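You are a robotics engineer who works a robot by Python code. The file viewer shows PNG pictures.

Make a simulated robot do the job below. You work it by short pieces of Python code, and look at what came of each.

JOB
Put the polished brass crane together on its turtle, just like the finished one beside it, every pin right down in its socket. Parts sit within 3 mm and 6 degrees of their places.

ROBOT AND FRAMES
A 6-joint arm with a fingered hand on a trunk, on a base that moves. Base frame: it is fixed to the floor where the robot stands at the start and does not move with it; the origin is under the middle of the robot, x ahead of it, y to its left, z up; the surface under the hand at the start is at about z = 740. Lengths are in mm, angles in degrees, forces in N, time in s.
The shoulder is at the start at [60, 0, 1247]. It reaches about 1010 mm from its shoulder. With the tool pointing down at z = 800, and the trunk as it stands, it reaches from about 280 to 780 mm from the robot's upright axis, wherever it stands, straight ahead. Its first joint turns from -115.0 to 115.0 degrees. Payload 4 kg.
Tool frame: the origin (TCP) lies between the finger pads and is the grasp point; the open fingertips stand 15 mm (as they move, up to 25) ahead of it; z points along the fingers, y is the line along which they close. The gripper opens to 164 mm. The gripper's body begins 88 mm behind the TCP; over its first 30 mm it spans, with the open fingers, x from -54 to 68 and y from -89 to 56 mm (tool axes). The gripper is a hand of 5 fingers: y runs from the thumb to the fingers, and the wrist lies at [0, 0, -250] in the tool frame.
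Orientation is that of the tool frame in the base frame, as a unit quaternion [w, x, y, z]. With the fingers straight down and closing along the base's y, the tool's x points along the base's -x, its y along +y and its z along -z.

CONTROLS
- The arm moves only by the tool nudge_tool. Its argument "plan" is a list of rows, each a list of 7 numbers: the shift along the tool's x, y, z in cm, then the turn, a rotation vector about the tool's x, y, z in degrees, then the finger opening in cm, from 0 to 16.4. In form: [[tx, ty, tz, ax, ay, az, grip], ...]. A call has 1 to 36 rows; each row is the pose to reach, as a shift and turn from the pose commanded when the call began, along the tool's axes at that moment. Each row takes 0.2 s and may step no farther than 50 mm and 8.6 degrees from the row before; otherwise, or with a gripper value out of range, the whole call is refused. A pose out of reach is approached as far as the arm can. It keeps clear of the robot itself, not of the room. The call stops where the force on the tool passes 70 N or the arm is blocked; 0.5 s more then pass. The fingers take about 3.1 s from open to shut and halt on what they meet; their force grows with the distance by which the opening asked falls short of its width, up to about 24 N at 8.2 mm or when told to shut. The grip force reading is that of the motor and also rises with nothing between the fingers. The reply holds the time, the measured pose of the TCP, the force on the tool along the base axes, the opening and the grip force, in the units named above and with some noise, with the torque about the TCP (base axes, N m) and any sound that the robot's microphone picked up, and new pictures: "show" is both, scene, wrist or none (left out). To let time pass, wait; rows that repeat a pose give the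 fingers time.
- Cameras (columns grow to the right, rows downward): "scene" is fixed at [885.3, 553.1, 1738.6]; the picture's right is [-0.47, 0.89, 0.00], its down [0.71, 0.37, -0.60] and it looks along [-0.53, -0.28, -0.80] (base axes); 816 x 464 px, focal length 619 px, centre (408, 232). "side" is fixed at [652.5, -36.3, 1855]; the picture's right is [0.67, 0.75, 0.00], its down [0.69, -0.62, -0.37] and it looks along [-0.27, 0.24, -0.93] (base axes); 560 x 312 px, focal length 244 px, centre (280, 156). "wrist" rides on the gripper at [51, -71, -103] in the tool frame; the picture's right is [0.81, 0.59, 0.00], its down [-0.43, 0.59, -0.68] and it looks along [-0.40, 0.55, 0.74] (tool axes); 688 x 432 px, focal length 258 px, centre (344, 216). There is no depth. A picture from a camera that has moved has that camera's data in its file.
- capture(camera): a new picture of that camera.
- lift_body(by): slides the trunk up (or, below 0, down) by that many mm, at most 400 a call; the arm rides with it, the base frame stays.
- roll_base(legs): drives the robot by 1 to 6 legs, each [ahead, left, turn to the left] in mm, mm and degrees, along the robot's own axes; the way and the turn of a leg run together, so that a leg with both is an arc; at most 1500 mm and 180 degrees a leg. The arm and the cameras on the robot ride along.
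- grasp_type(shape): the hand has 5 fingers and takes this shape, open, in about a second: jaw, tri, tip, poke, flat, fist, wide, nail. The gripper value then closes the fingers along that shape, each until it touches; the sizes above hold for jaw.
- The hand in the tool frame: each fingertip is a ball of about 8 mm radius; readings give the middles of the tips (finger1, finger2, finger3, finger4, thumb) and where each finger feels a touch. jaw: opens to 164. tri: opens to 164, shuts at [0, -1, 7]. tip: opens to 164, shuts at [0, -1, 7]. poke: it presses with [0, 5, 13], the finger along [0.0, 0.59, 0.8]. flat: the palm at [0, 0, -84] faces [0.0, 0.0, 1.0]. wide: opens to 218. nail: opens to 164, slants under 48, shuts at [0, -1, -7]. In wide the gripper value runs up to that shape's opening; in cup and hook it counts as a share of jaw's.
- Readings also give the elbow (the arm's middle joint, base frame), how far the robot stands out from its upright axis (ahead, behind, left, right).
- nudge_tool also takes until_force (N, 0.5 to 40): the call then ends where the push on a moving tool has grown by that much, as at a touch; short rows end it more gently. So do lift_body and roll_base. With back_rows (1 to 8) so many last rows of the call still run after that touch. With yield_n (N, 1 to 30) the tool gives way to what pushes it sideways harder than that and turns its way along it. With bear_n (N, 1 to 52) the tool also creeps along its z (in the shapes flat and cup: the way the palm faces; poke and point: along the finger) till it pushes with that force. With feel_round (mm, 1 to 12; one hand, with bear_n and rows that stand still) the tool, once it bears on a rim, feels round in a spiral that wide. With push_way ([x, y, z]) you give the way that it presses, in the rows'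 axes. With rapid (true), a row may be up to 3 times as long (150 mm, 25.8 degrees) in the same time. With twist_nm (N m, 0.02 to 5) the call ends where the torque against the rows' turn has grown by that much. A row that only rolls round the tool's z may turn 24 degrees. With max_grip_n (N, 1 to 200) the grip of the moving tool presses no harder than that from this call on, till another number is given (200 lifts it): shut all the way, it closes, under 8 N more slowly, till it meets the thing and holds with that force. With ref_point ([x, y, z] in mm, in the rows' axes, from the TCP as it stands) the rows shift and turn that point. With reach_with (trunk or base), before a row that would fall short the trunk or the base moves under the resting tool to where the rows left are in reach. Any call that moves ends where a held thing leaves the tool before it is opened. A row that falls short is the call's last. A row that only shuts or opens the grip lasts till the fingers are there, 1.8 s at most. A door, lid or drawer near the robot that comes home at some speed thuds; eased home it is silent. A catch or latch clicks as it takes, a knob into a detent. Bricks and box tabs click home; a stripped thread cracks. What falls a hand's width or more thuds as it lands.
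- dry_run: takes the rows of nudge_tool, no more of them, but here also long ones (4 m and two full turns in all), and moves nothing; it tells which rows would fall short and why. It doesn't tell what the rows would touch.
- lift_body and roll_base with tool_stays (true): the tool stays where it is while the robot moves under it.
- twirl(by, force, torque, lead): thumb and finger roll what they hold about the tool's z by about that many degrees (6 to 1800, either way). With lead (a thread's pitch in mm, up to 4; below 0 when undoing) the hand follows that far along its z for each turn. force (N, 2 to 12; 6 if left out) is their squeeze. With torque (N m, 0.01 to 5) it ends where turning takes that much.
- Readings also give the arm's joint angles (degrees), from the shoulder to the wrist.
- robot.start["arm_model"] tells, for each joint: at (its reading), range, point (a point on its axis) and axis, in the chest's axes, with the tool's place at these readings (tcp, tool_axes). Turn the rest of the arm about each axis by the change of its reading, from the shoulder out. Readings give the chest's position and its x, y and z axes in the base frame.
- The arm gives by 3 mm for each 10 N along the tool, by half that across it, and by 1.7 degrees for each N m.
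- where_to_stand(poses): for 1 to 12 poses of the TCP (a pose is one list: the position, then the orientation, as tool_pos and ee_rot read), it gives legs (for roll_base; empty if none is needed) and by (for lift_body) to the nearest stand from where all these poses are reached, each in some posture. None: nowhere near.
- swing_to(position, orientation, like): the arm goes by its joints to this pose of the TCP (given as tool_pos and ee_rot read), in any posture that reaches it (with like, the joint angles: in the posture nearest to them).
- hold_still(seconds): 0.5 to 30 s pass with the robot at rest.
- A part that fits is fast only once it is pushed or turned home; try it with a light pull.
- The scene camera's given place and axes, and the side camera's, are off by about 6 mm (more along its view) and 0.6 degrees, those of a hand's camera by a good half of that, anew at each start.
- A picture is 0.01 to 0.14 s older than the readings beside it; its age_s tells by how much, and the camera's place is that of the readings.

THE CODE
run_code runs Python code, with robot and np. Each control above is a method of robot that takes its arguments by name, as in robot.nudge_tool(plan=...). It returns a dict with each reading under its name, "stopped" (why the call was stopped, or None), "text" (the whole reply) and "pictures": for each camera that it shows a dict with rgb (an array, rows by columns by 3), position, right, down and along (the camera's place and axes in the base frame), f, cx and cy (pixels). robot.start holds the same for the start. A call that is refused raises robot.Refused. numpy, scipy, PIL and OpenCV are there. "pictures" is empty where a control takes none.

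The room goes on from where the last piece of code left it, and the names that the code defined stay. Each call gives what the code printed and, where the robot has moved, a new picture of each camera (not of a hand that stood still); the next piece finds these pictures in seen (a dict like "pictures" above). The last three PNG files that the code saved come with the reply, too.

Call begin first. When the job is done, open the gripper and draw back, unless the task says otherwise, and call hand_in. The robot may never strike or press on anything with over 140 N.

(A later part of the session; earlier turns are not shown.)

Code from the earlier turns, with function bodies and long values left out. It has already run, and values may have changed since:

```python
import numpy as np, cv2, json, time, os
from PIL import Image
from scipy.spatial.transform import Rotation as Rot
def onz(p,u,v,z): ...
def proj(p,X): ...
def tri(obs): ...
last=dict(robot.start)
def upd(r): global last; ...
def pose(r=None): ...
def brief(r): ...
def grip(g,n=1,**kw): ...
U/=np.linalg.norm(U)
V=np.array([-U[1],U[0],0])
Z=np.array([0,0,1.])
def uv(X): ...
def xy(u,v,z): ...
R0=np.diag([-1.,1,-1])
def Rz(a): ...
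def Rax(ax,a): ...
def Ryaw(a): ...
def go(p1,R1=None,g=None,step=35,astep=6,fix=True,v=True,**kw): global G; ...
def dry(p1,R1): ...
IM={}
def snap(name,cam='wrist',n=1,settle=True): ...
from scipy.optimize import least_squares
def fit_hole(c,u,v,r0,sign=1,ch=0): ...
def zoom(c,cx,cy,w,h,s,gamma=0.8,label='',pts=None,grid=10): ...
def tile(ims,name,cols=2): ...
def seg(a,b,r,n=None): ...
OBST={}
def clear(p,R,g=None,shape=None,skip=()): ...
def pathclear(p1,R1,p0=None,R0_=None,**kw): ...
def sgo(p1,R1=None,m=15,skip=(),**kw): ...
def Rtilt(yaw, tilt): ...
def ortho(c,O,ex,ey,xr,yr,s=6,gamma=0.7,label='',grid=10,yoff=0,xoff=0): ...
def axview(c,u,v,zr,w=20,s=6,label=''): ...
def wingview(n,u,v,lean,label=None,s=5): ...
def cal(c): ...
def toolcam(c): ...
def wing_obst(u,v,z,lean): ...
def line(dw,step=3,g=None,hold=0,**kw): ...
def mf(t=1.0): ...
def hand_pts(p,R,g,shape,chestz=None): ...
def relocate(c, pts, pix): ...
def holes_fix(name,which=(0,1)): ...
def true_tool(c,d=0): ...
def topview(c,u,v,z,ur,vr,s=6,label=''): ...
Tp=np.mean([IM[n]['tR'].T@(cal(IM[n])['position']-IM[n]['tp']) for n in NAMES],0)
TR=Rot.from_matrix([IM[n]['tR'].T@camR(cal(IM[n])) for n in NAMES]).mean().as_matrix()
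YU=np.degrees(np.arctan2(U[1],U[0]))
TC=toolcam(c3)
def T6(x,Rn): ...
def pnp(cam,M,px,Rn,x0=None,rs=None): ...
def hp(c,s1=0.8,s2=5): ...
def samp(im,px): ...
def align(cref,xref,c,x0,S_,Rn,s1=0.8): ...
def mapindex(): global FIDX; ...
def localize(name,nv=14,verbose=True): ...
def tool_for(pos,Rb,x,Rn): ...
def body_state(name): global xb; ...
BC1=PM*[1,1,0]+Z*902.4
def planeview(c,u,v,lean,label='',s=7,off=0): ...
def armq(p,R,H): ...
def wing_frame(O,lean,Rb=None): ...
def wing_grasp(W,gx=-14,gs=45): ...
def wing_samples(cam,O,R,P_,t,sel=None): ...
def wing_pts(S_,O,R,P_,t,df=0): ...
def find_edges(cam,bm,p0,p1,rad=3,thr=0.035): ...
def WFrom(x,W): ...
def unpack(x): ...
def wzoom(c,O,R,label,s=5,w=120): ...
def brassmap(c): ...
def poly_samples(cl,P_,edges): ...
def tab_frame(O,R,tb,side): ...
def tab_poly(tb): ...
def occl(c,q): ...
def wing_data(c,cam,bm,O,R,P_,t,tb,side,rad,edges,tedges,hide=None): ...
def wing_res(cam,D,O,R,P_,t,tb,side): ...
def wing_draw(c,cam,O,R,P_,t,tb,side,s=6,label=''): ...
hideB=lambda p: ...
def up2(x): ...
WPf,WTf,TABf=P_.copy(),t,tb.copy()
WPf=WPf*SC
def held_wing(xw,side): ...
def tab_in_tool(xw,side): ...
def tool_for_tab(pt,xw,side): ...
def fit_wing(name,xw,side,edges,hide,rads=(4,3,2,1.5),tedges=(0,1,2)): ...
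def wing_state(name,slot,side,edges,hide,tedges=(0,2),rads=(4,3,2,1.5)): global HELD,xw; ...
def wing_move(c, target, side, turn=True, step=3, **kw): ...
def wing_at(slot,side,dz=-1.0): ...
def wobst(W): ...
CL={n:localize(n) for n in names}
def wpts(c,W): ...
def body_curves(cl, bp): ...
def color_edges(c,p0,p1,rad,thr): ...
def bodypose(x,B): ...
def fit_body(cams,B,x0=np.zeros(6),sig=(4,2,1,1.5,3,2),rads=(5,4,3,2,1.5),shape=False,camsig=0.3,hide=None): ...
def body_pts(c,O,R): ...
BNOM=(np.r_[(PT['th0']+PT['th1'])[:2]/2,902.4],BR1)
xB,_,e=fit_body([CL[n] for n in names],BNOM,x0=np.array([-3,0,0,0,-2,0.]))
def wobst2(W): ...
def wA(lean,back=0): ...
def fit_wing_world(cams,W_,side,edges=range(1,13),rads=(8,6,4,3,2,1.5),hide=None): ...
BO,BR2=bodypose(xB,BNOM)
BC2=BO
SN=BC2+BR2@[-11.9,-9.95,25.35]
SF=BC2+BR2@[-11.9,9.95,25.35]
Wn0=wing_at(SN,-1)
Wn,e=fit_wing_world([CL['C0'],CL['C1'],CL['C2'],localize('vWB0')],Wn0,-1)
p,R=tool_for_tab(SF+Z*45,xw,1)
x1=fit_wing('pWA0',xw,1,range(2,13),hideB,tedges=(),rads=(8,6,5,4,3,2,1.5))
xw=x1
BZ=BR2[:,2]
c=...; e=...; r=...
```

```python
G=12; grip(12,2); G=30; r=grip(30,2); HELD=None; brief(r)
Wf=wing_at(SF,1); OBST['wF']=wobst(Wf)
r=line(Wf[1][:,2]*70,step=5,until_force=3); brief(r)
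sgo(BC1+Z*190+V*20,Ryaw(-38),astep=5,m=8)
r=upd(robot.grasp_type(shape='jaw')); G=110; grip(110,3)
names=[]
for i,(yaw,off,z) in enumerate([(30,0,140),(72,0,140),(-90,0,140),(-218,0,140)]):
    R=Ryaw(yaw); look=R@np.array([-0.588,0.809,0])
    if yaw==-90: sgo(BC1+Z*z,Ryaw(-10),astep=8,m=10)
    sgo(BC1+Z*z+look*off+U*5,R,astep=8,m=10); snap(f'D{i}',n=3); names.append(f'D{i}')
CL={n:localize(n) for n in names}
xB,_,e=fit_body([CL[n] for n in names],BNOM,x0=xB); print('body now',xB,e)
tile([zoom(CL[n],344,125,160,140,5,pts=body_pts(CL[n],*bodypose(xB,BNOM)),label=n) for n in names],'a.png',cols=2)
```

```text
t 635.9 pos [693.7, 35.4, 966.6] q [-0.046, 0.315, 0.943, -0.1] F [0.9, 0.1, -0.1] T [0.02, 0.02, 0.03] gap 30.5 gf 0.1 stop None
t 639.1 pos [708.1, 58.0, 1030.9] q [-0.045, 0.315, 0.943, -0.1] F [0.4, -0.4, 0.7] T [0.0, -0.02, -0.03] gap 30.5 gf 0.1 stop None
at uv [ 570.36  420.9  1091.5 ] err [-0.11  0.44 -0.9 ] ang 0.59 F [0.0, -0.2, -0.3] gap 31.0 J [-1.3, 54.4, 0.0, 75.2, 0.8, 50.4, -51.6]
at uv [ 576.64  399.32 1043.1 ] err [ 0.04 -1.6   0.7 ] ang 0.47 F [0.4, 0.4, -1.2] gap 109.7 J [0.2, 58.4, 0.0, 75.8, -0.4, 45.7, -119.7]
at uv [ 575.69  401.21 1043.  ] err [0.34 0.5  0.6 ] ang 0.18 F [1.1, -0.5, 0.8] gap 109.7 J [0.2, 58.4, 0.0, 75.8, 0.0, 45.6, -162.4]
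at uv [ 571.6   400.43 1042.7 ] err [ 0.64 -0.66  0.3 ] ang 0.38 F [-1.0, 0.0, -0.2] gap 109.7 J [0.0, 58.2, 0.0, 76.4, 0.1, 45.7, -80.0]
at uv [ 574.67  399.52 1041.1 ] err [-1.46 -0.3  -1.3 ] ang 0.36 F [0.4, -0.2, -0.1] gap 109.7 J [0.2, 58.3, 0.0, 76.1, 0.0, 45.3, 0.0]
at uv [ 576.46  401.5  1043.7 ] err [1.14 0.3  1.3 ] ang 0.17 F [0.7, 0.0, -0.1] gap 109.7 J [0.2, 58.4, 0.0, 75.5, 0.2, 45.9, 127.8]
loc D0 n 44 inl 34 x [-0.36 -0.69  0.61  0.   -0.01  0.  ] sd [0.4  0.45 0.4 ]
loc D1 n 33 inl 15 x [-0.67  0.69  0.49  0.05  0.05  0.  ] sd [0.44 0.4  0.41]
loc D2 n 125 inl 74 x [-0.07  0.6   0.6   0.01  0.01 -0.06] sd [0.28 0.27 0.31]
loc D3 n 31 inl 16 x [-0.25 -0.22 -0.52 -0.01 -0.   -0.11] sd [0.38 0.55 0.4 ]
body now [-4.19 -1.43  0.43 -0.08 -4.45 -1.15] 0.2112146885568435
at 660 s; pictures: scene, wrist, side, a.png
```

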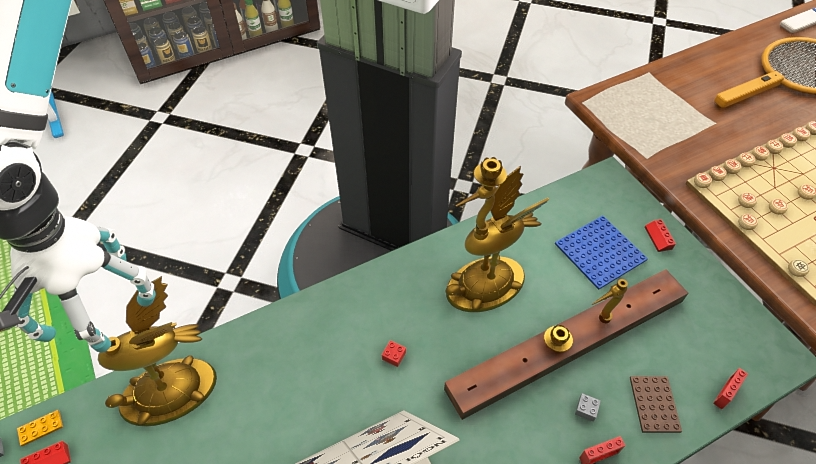

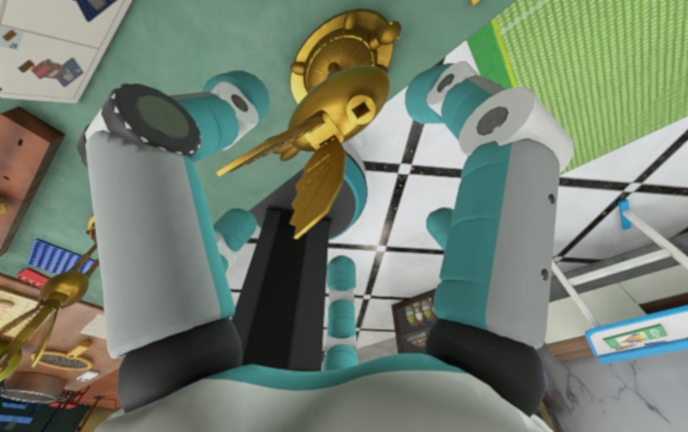

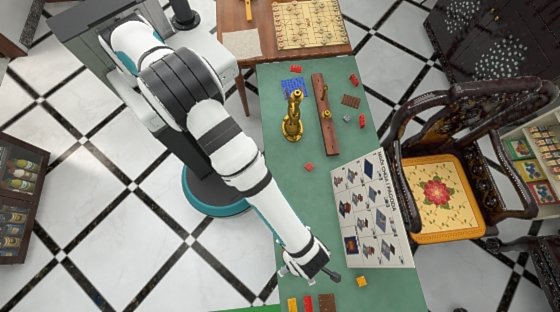

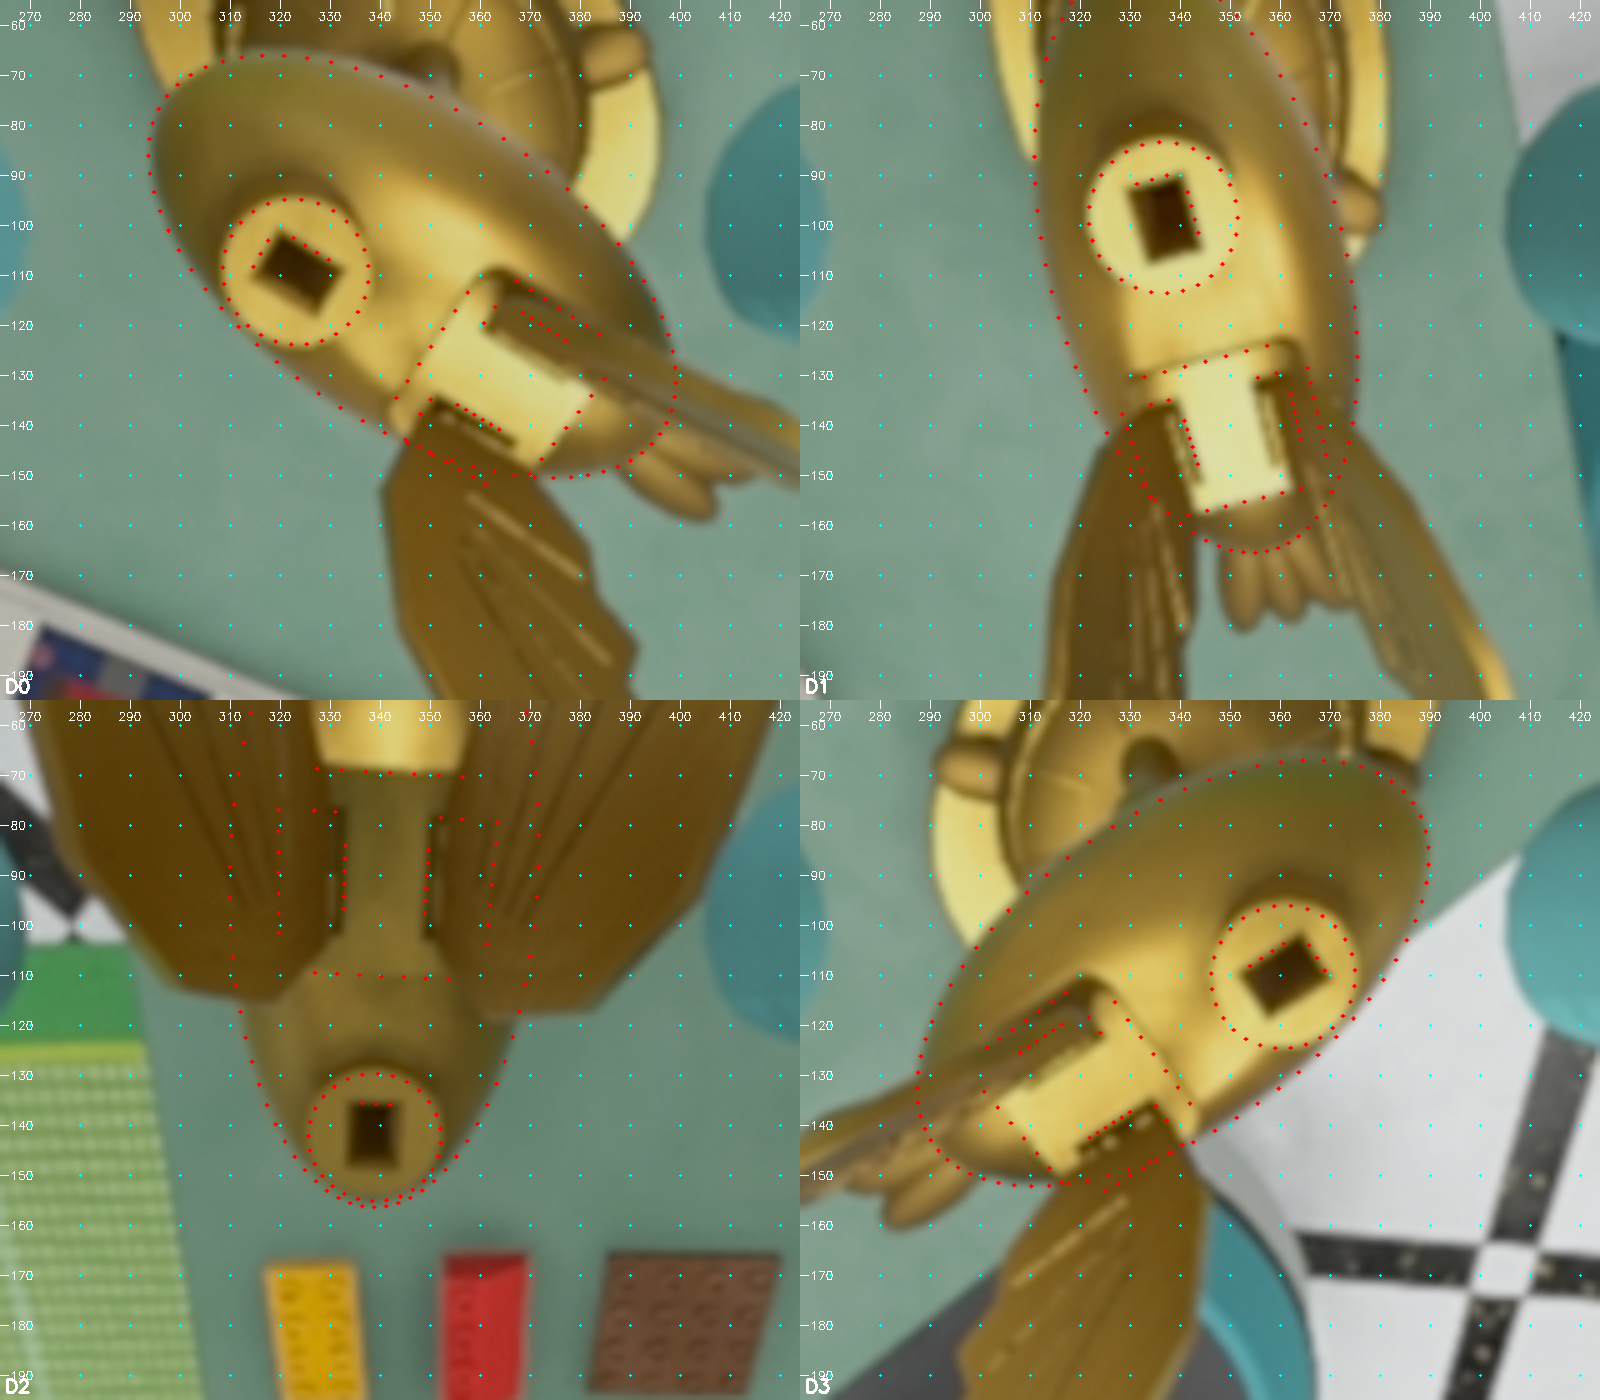

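```python
BC2,BR2=bodypose(xB,BNOM); SN=BC2+BR2@[-11.9,-9.95,25.35]; SF=BC2+BR2@[-11.9,9.95,25.35]; SK=BC2+BR2@[30.2,0,29.25]
OBST['wN']=wobst(wing_at(SN,-1)); OBST['wF']=wobst(wing_at(SF,1))
sgo(BC1+Z*210-U*30,Ryaw(-218),m=10); sgo(BC1+Z*220-U*90,Ryaw(-120),astep=8); sgo(xy(330,520,1140),Ryaw(-35),astep=8)
r=upd(robot.grasp_type(shape='tri')); G=42; grip(42,3)
sgo(xy(260,580,1140),m=30); sgo(xy(60,660,1140),m=25); sgo(xy(-152,650,1130),m=25)
NA=xy(-155.3,643,0); NR=Rz(YU+0.35); NH=NA+U*3
sgo(NH+Z*925,NR@R0,m=15); snap('gN0',n=2); c0=localize('gN0')
print(clear(NH+Z*876,NR@R0))
sgo(NH+Z*876,NR@R0,m=3,step=5,until_force=3); snap('gN1',n=3); c=localize('gN1'); pt,Rt=true_tool(c); print('head in tool',Rt.T@(NH+Z*870.5-pt))
t_=np.linspace(0,2*np.pi,24,endpoint=False)
def circ(r,z,x=0): return np.c_[x+r*np.cos(t_),r*np.sin(t_),np.full(len(t_),z)]
NM=np.vstack([circ(7.5,117.5),circ(10,9),circ(10,0),[[55.8,0,94.5]]])
tile([zoom(cc,330,185,150,140,6,pts=proj(cc,NA+Z*772+NM@NR.T)) for cc in (c0,c)],'a.png',cols=2)
```

```text
at uv [ 541.63  399.16 1112.4 ] err [-0.06 -1.72  0.  ] ang 0.07 F [0.2, 0.2, 0.2] gap 109.7 J [-1.6, 47.2, 0.0, 85.2, 0.1, 47.5, 129.5]
at uv [ 479.59  401.24 1121.9 ] err [-0.55  1.15 -0.5 ] ang 0.34 F [-0.1, 0.9, 0.3] gap 109.7 J [-5.4, 40.2, 0.0, 96.4, 0.4, 43.3, 34.9]
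at uv [ 331.32  520.81 1141.6 ] err [ 1.54 -0.09  1.6 ] ang 0.30 F [-0.4, 0.2, 0.0] gap 109.7 J [-25.0, 37.7, 0.0, 97.4, -0.2, 44.8, -29.7]
at uv [ 259.8   580.16 1139.7 ] err [-0.07  0.25 -0.3 ] ang 0.11 F [-0.5, 0.2, 1.3] gap 42.2 J [-34.0, 40.7, 0.0, 92.3, -0.2, 47.0, -20.6]
at uv [  58.89  657.9  1141.1 ] err [-2.11 -1.09  1.1 ] ang 0.16 F [-0.2, -0.2, 0.7] gap 42.2 J [-54.2, 45.9, 0.0, 82.7, -0.1, 51.5, -0.4]
at uv [-152.51  648.09 1130.4 ] err [-1.51 -1.27  0.4 ] ang 0.11 F [-0.5, -0.5, 0.0] gap 42.2 J [-73.2, 50.2, 0.0, 76.6, -0.1, 53.3, 18.5]
at uv [-153.02  645.67  923.7 ] err [ 0.94  2.6  -1.3 ] ang 0.38 F [0.5, -0.1, -0.3] gap 41.8 J [-73.3, 73.1, 0.0, 67.0, -0.1, 39.4, 17.7]
loc gN0 n 41 inl 24 x [-0.   -0.41  0.37  0.04  0.02 -0.08] sd [0.41 0.51 0.47]
{'ref': 90, 'card': 273, 'neck': 5, 'cup': 68, 'rack': 87, 'leg0': 630, 'turtle': 597, 'leg1': 624, 'body': 542, 'wN': 576, 'wF': 556, 'table': 119}
at uv [-150.87  642.41  877.1 ] err [ 0.84 -1.3   1.1 ] ang 0.24 F [-0.6, -0.1, -0.3] gap 41.8 J [-73.3, 79.6, 0.0, 61.9, 0.0, 38.2, 17.6]
loc gN1 n 48 inl 29 x [-0.82 -0.18  0.72 -0.03 -0.06 -0.  ] sd [0.42 0.52 0.47]
head in tool [1.21 0.68 7.44]
at 684 s; pictures: scene, wrist, side, a.png
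```

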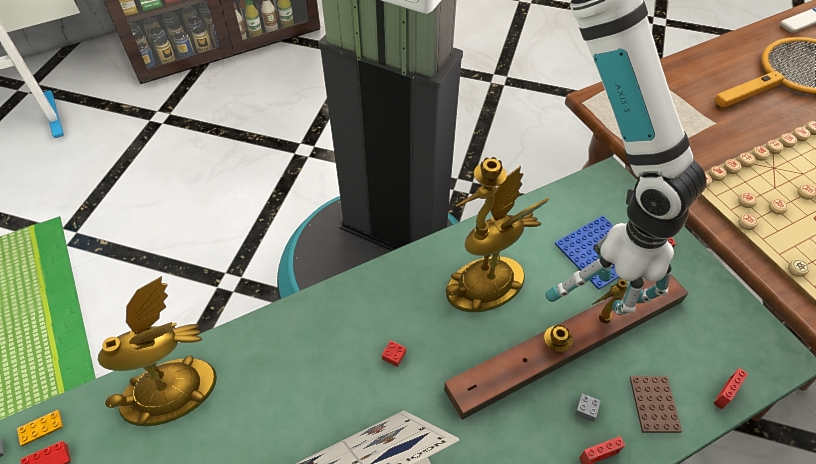

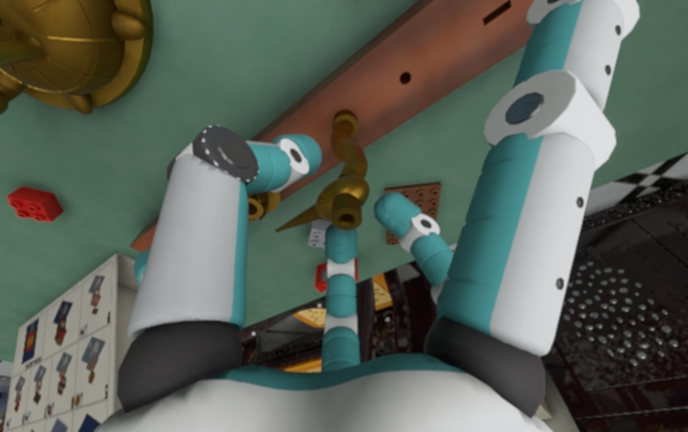

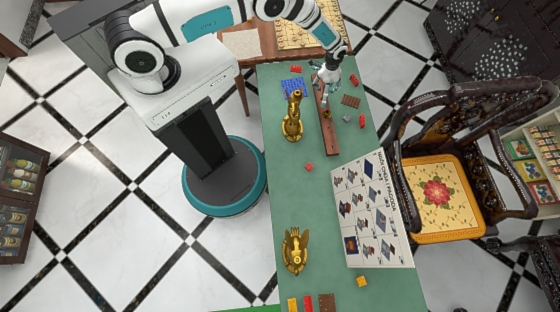

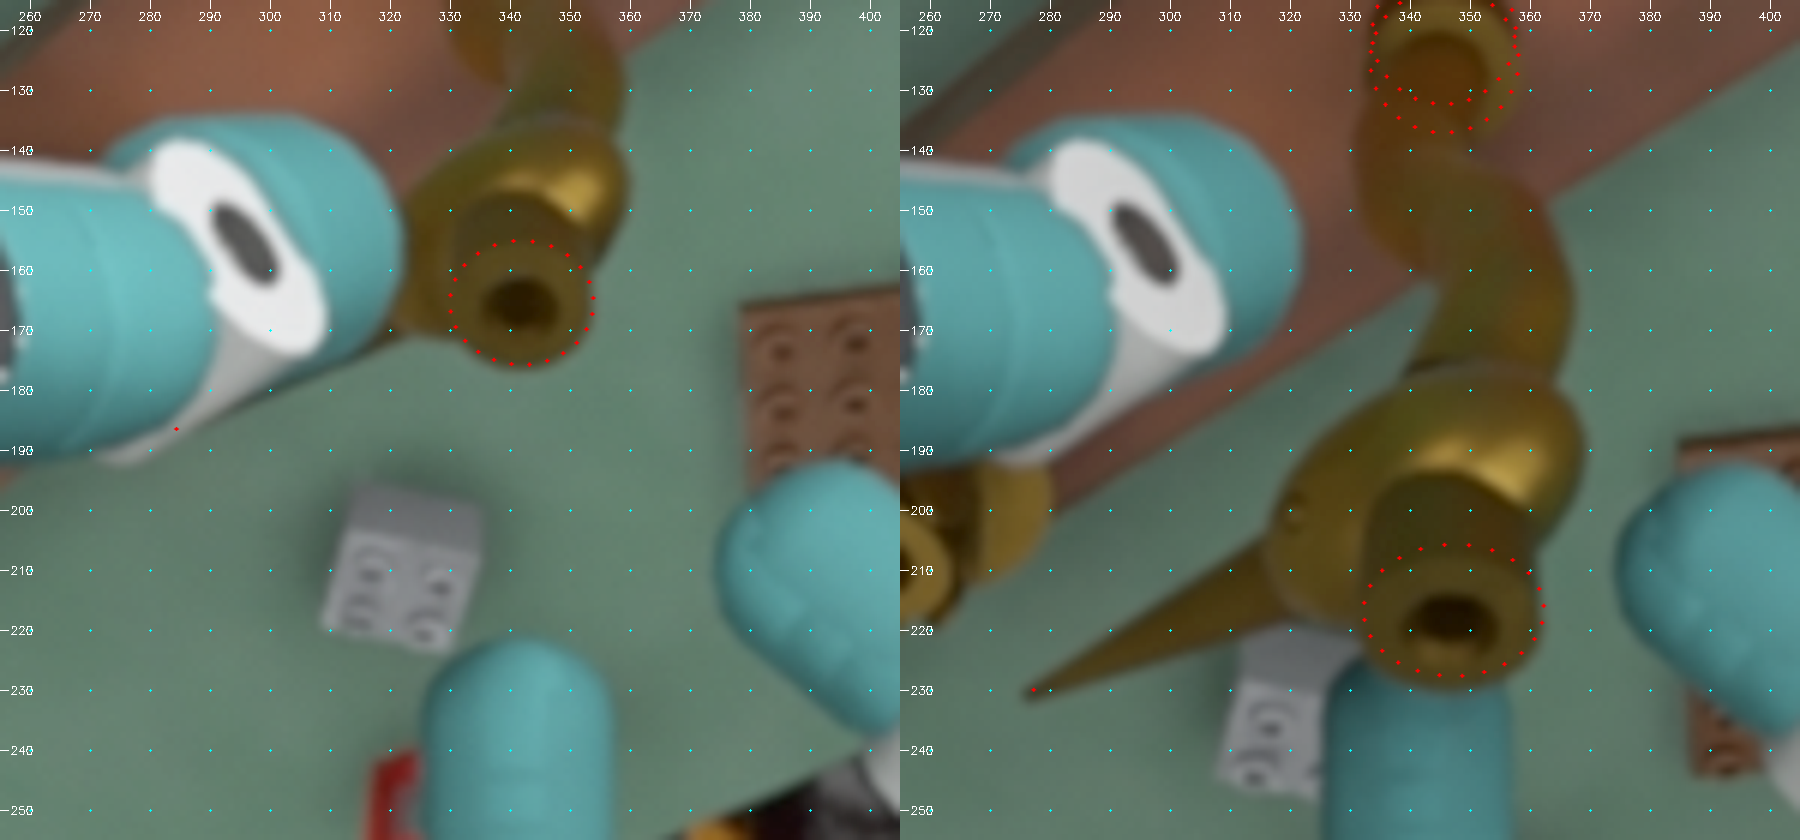

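```python
r=line(-U*1.0-Z*2.2,step=1.2)
cA=cal(snap('gN2',n=2))
r=grip(30,2); G=0; r=grip(0,3,max_grip_n=16); brief(r); print(r.get('touch'),mf())
c0=cal(snap('gN3',n=2))
r=line((0,0,12),step=1.5,until_force=6); brief(r); print(mf())
if not r['stopped']:
    r=line((0,0,30),step=2,until_force=6); brief(r); print(mf(),last.get('touch'))
c2=cal(snap('gN4',n=3))
tile([zoom(cc,330,170,120,150,5) for cc in (cA,c0,c2)],'a.png',cols=3)
```

```text
t 688.0 pos [242.5, 614.8, 874.6] q [0.0, 0.295, 0.955, 0.001] F [-0.3, -0.7, 0.6] T [-0.05, -0.02, 0.03] gap 16.4 gf 16.6 stop None
[None, [7.1, 8.5, 4.2], [-7.0, 7.7, 4.1], None, [-0.5, -10.6, 3.3]] [ 0.12 -0.16  0.06]
t 691.7 pos [243.0, 614.2, 886.3] q [0.0, 0.295, 0.955, 0.001] F [0.6, 0.2, -1.7] T [0.01, 0.0, 0.01] gap 15.3 gf 15.8 stop None
[-0.16 -0.17 -1.74]
t 696.2 pos [242.8, 614.1, 915.8] q [0.0, 0.295, 0.955, 0.001] F [0.6, -0.7, -1.8] T [0.01, -0.02, 0.02] gap 15.2 gf 15.8 stop None
[ 0.07 -0.01 -1.91] [None, [8.3, 5.7, 4.7], [-8.4, 5.8, 5.3], None, [-0.7, -10.6, 4.3]]
at 698 s; pictures: scene, wrist, side, a.png
```

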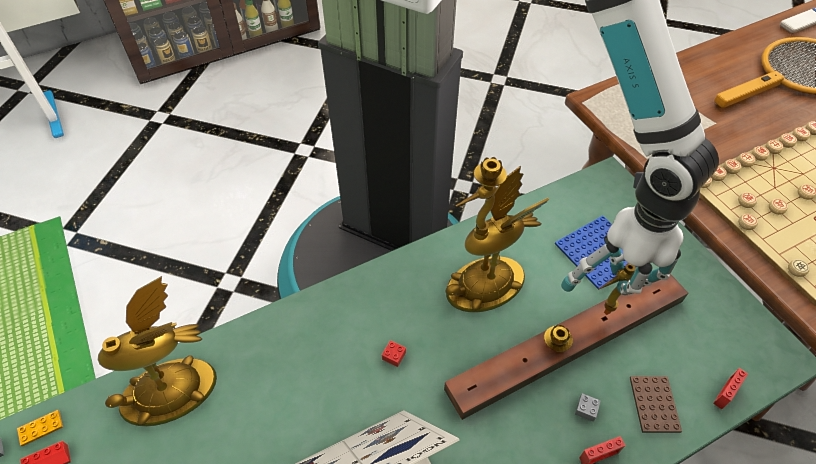

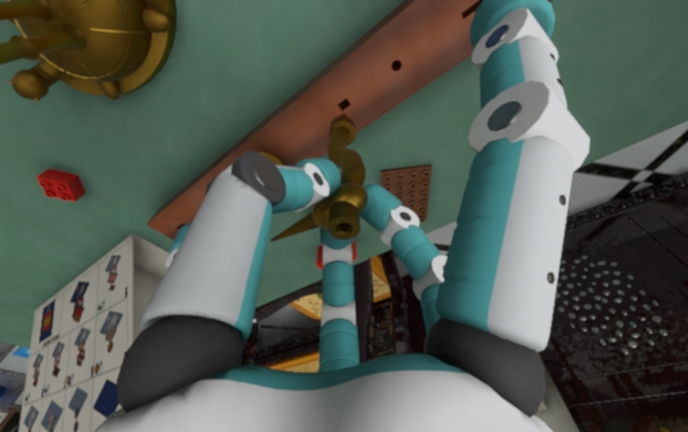

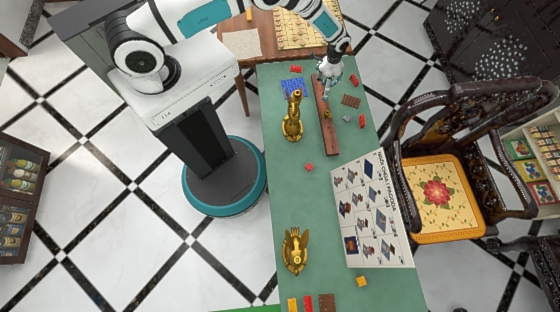

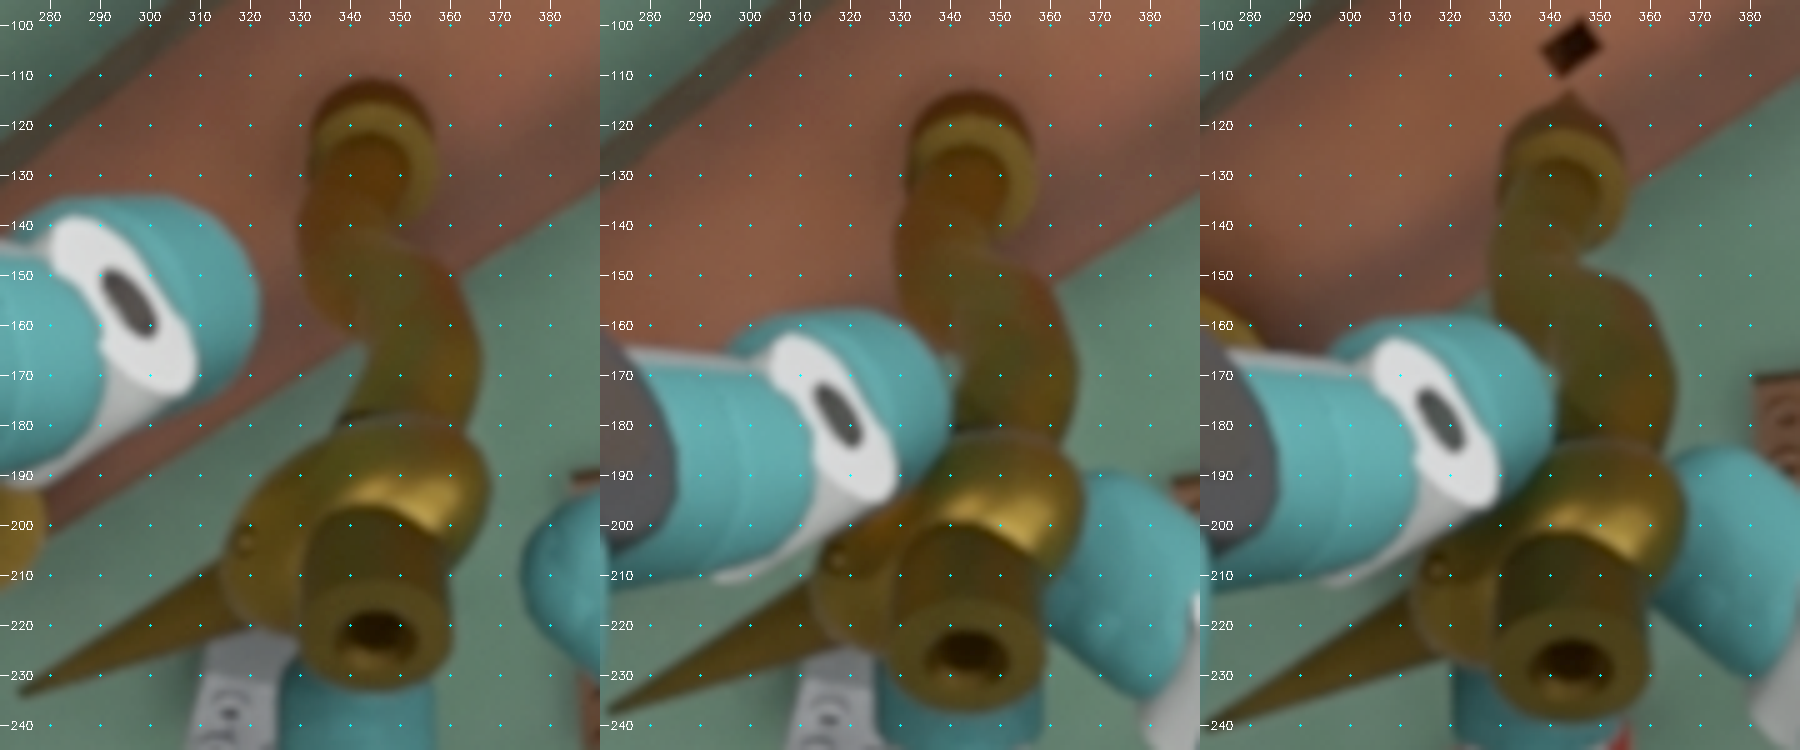

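```python
import inspect
print(pose())
print(OBST.keys()); print(HELD); print(G)
print(NM); print(NA); print(NR)
print(SK, BC2, BR2, xB, BNOM)
print(Tp,TR)
```

```text
(array([242.8, 614. , 915.7]), array([[-0.83,  0.56,  0.  ],
       [ 0.56,  0.83,  0.  ],
       [ 0.  ,  0.  , -1.  ]]))
dict_keys(['ref', 'card', 'neck', 'cup', 'rack', 'leg0', 'turtle', 'leg1', 'body', 'wN', 'wF'])
None
0
[[  7.5    0.   117.5 ]
 [  7.24   1.94 117.5 ]
 [  6.5    3.75 117.5 ]
 [  5.3    5.3  117.5 ]
 [  3.75   6.5  117.5 ]
 [  1.94   7.24 117.5 ]
 [  0.     7.5  117.5 ]
 [ -1.94   7.24 117.5 ]
 [ -3.75   6.5  117.5 ]
 [ -5.3    5.3  117.5 ]
 [ -6.5    3.75 117.5 ]
 [ -7.24   1.94 117.5 ]
 [ -7.5    0.   117.5 ]
 [ -7.24  -1.94 117.5 ]
 [ -6.5   -3.75 117.5 ]
 [ -5.3   -5.3  117.5 ]
 [ -3.75  -6.5  117.5 ]
 [ -1.94  -7.24 117.5 ]
 [ -0.    -7.5  117.5 ]
 [  1.94  -7.24 117.5 ]
 [  3.75  -6.5  117.5 ]
 [  5.3   -5.3  117.5 ]
 [  6.5   -3.75 117.5 ]
 [  7.24  -1.94 117.5 ]
 [ 10.     0.     9.  ]
 [  9.66   2.59   9.  ]
 [  8.66   5.     9.  ]
 [  7.07   7.07   9.  ]
 [  5.     8.66   9.  ]
 [  2.59   9.66   9.  ]
 [  0.    10.     9.  ]
 [ -2.59   9.66   9.  ]
 [ -5.     8.66   9.  ]
 [ -7.07   7.07   9.  ]
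 [ -8.66   5.     9.  ]
 [ -9.66   2.59   9.  ]
 [-10.     0.     9.  ]
 [ -9.66  -2.59   9.  ]
 [ -8.66  -5.     9.  ]
 [ -7.07  -7.07   9.  ]
 [ -5.    -8.66   9.  ]
 [ -2.59  -9.66   9.  ]
 [ -0.   -10.     9.  ]
 [  2.59  -9.66   9.  ]
 [  5.    -8.66   9.  ]
 [  7.07  -7.07   9.  ]
 [  8.66  -5.     9.  ]
 [  9.66  -2.59   9.  ]
 [ 10.     0.     0.  ]
 [  9.66   2.59   0.  ]
 [  8.66   5.     0.  ]
 [  7.07   7.07   0.  ]
 [  5.     8.66   0.  ]
 [  2.59   9.66   0.  ]
 [  0.    10.     0.  ]
 [ -2.59   9.66   0.  ]
 [ -5.     8.66   0.  ]
 [ -7.07   7.07   0.  ]
 [ -8.66   5.     0.  ]
 [ -9.66   2.59   0.  ]
 [-10.     0.     0.  ]
 [ -9.66  -2.59   0.  ]
 [ -8.66  -5.     0.  ]
 [ -7.07  -7.07   0.  ]
 [ -5.    -8.66   0.  ]
 [ -2.59  -9.66   0.  ]
 [ -0.   -10.     0.  ]
 [  2.59  -9.66   0.  ]
 [  5.    -8.66   0.  ]
 [  7.07  -7.07   0.  ]
 [  8.66  -5.     0.  ]
 [  9.66  -2.59   0.  ]
 [ 55.8    0.    94.5 ]]
[240.5  616.22   0.  ]
[[ 0.82  0.57  0.  ]
 [-0.57  0.82 -0.  ]
 [-0.    0.    1.  ]]
[714.55 -13.79 934.34] [693.04   3.88 902.83] [[ 0.77  0.64 -0.06]
 [-0.63  0.77  0.05]
 [ 0.08 -0.    1.  ]] [-4.19 -1.43  0.43 -0.08 -4.45 -1.15] (array([697.21,   2.41, 902.4 ]), array([[ 0.78,  0.62,  0.  ],
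       [-0.62,  0.78,  0.  ],
       [ 0.  ,  0.  ,  1.  ]]))
[  54.73  -71.1  -105.73] [[ 0.81 -0.44 -0.4 ]
 [ 0.59  0.59  0.55]
 [-0.   -0.68  0.73]]
at 698 s; pictures: none, as the robot has not moved
```

```python
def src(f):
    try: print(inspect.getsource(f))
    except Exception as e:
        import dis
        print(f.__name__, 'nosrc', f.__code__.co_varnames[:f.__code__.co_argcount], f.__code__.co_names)
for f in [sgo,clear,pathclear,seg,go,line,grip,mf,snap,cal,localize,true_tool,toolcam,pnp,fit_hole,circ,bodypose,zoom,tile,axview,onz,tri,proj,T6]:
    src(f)
for k,v in OBST.items():
    try:
        a=np.array(v); print(k,a.shape,a.min(0),a.max(0))
    except Exception as e: print(k,type(v))
print(list(IM.keys()))
```

```text
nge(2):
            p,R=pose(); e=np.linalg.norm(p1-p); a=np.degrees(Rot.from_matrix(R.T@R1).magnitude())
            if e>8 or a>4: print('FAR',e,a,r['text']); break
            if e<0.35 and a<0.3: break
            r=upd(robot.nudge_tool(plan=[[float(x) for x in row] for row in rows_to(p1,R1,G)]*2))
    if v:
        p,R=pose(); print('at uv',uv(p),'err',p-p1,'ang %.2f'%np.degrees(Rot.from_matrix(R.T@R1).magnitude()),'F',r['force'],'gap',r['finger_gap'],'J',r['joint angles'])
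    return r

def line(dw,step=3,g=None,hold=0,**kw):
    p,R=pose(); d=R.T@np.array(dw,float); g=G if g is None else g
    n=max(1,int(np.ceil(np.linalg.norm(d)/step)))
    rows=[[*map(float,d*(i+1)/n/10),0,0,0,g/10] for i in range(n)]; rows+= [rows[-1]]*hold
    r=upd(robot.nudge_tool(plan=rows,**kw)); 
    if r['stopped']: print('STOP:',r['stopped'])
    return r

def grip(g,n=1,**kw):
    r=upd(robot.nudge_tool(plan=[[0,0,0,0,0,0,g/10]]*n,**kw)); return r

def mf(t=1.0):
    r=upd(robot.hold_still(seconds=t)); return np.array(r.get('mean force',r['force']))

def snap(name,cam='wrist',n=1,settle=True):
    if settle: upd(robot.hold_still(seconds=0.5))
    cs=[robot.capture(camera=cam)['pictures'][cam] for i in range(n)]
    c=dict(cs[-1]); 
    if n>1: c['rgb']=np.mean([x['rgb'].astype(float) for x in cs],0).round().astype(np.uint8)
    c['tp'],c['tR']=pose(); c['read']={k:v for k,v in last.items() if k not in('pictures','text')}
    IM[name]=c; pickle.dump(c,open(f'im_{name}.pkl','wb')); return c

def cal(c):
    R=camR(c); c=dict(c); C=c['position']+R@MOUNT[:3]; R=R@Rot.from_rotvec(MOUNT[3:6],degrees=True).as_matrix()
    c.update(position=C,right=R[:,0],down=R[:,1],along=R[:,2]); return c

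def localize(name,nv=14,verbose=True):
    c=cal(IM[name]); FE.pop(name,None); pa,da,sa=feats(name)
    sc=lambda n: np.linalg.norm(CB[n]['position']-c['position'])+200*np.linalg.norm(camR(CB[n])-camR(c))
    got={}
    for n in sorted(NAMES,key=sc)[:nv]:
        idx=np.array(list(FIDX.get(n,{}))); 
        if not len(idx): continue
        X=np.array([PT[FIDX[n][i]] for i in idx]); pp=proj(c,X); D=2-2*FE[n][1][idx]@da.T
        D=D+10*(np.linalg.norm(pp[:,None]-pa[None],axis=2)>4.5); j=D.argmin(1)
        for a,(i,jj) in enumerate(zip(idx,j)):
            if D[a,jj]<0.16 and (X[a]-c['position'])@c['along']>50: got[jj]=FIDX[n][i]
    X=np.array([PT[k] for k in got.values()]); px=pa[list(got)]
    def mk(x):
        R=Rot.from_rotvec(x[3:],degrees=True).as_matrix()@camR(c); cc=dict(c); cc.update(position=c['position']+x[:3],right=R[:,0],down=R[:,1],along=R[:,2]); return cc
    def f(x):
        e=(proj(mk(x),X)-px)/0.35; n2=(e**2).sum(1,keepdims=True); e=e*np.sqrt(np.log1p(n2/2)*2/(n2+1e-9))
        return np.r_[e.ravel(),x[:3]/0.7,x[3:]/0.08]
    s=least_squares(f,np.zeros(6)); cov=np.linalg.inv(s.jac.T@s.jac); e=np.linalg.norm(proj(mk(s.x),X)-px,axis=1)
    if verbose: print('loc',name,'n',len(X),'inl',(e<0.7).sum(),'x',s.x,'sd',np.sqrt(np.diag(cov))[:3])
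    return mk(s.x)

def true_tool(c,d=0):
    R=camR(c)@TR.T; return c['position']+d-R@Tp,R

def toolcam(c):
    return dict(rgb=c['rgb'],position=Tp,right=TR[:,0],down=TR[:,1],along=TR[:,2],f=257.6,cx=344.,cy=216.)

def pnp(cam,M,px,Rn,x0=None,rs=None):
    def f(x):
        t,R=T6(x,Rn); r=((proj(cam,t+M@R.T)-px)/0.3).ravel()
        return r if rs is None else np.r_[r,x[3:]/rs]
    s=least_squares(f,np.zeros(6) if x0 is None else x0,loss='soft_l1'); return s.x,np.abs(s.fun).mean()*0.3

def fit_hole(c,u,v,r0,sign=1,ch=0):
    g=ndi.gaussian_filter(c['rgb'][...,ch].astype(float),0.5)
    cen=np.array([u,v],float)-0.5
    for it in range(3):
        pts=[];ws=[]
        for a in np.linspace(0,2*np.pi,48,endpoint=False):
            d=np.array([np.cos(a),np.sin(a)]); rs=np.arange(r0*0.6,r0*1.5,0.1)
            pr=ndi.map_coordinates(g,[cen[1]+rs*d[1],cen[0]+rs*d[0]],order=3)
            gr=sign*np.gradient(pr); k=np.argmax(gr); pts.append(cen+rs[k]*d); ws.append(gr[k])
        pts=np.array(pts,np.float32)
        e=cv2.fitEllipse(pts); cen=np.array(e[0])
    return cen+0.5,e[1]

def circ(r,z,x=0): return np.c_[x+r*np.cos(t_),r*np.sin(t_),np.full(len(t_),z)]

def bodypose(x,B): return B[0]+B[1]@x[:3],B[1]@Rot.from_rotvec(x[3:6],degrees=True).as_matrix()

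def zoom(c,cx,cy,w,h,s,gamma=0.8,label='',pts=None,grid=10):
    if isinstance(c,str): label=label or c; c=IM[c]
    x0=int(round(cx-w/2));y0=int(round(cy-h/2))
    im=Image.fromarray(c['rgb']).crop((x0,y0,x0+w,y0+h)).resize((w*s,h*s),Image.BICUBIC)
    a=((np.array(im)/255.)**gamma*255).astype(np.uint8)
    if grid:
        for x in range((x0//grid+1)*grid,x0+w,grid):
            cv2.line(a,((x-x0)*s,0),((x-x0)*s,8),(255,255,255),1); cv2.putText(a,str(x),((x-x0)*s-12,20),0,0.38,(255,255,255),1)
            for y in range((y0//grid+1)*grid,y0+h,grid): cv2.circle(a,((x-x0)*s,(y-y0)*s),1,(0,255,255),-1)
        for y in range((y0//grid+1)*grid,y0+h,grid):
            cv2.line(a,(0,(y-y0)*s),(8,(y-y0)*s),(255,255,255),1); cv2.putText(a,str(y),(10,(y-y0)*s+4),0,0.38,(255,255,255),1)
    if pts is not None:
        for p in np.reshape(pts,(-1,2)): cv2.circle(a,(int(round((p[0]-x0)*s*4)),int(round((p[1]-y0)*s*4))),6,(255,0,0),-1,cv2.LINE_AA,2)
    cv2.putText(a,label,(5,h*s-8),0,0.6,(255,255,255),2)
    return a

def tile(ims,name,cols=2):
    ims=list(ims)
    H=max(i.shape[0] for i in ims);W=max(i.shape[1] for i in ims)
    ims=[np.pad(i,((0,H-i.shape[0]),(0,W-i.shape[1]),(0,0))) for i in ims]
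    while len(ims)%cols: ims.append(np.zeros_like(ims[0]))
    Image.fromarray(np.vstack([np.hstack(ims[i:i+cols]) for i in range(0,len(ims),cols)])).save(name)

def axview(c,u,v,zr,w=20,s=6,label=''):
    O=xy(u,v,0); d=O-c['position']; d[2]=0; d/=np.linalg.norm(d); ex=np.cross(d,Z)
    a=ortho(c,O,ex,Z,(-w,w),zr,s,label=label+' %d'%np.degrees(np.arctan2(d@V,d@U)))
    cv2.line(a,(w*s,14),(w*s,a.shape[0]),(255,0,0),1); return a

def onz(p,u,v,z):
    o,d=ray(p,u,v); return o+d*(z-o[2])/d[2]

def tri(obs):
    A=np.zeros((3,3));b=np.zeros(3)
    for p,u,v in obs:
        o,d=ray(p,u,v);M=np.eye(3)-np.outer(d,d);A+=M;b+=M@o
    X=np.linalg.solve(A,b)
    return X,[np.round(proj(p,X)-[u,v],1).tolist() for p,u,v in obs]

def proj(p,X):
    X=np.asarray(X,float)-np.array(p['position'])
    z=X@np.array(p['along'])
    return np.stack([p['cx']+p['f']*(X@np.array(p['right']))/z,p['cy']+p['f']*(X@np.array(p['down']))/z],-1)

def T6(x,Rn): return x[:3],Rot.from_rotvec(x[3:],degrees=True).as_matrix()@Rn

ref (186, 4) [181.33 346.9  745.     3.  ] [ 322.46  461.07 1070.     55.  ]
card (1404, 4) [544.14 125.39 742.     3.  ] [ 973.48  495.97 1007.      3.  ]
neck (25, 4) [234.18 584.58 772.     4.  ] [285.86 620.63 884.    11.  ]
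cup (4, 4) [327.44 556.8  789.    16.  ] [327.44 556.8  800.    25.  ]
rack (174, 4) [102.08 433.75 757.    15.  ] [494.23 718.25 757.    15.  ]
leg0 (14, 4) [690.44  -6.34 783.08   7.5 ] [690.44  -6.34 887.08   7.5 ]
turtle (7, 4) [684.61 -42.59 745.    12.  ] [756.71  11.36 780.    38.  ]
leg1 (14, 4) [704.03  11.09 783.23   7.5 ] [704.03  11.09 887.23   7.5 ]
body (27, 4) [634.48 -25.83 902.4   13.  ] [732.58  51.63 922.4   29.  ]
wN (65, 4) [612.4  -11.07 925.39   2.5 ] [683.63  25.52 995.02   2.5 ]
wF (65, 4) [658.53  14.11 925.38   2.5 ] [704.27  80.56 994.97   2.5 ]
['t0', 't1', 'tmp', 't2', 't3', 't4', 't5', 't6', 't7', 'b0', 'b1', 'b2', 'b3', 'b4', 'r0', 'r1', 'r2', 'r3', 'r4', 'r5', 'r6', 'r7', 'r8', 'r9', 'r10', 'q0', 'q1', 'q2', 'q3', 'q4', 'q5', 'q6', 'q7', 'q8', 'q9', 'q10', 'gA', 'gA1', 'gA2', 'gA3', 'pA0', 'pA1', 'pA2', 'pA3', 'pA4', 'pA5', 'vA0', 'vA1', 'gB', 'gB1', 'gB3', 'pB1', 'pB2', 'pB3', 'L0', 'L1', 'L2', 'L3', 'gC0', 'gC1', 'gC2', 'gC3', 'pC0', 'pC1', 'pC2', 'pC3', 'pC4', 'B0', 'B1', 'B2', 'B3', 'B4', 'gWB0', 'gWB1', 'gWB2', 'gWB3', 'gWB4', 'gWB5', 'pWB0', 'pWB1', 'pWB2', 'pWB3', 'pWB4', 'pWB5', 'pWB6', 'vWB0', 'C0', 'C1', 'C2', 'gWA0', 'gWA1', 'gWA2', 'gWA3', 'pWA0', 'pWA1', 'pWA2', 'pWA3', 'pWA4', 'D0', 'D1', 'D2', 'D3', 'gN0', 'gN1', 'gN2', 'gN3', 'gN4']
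at 698 s; pictures: none, as the robot has not moved
```

```python
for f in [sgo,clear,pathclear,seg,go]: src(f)
tile([zoom('gN2',330,190,200,200,4),zoom('gN4',330,190,200,200,4)],'a.png')
Image.fromarray(IM['gN4']['rgb']).resize((1376,864),Image.BICUBIC).save('b.png')
```

```text
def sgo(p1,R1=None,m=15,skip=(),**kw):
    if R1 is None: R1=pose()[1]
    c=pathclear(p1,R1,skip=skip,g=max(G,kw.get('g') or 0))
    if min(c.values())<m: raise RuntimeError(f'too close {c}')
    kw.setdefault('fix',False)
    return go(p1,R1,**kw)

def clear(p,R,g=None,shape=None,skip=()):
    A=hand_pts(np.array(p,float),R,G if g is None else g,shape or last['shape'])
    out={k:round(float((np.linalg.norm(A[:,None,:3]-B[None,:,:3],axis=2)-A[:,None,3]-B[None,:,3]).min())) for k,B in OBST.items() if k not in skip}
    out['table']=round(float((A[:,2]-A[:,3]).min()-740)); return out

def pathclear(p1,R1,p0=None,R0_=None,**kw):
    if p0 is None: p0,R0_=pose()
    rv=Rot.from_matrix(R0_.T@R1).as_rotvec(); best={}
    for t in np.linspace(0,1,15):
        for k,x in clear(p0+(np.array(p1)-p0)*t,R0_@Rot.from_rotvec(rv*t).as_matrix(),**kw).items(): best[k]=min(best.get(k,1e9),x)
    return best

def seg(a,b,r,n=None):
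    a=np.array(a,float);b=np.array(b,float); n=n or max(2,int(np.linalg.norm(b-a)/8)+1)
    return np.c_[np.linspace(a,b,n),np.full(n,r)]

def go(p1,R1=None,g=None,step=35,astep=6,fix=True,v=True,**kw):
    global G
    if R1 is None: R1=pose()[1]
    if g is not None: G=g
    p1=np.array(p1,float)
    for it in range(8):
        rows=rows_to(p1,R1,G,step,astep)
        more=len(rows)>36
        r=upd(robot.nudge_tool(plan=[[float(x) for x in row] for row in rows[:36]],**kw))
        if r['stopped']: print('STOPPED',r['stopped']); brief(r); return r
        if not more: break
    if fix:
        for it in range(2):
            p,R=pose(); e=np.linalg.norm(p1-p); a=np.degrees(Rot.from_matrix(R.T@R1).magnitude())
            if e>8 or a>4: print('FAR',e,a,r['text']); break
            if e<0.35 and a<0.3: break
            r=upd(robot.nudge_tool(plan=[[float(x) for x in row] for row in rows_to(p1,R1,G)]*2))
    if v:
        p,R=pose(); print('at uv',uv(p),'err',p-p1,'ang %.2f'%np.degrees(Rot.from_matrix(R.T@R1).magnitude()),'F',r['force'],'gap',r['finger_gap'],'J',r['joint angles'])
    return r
at 698 s; pictures: a.png, b.png
```

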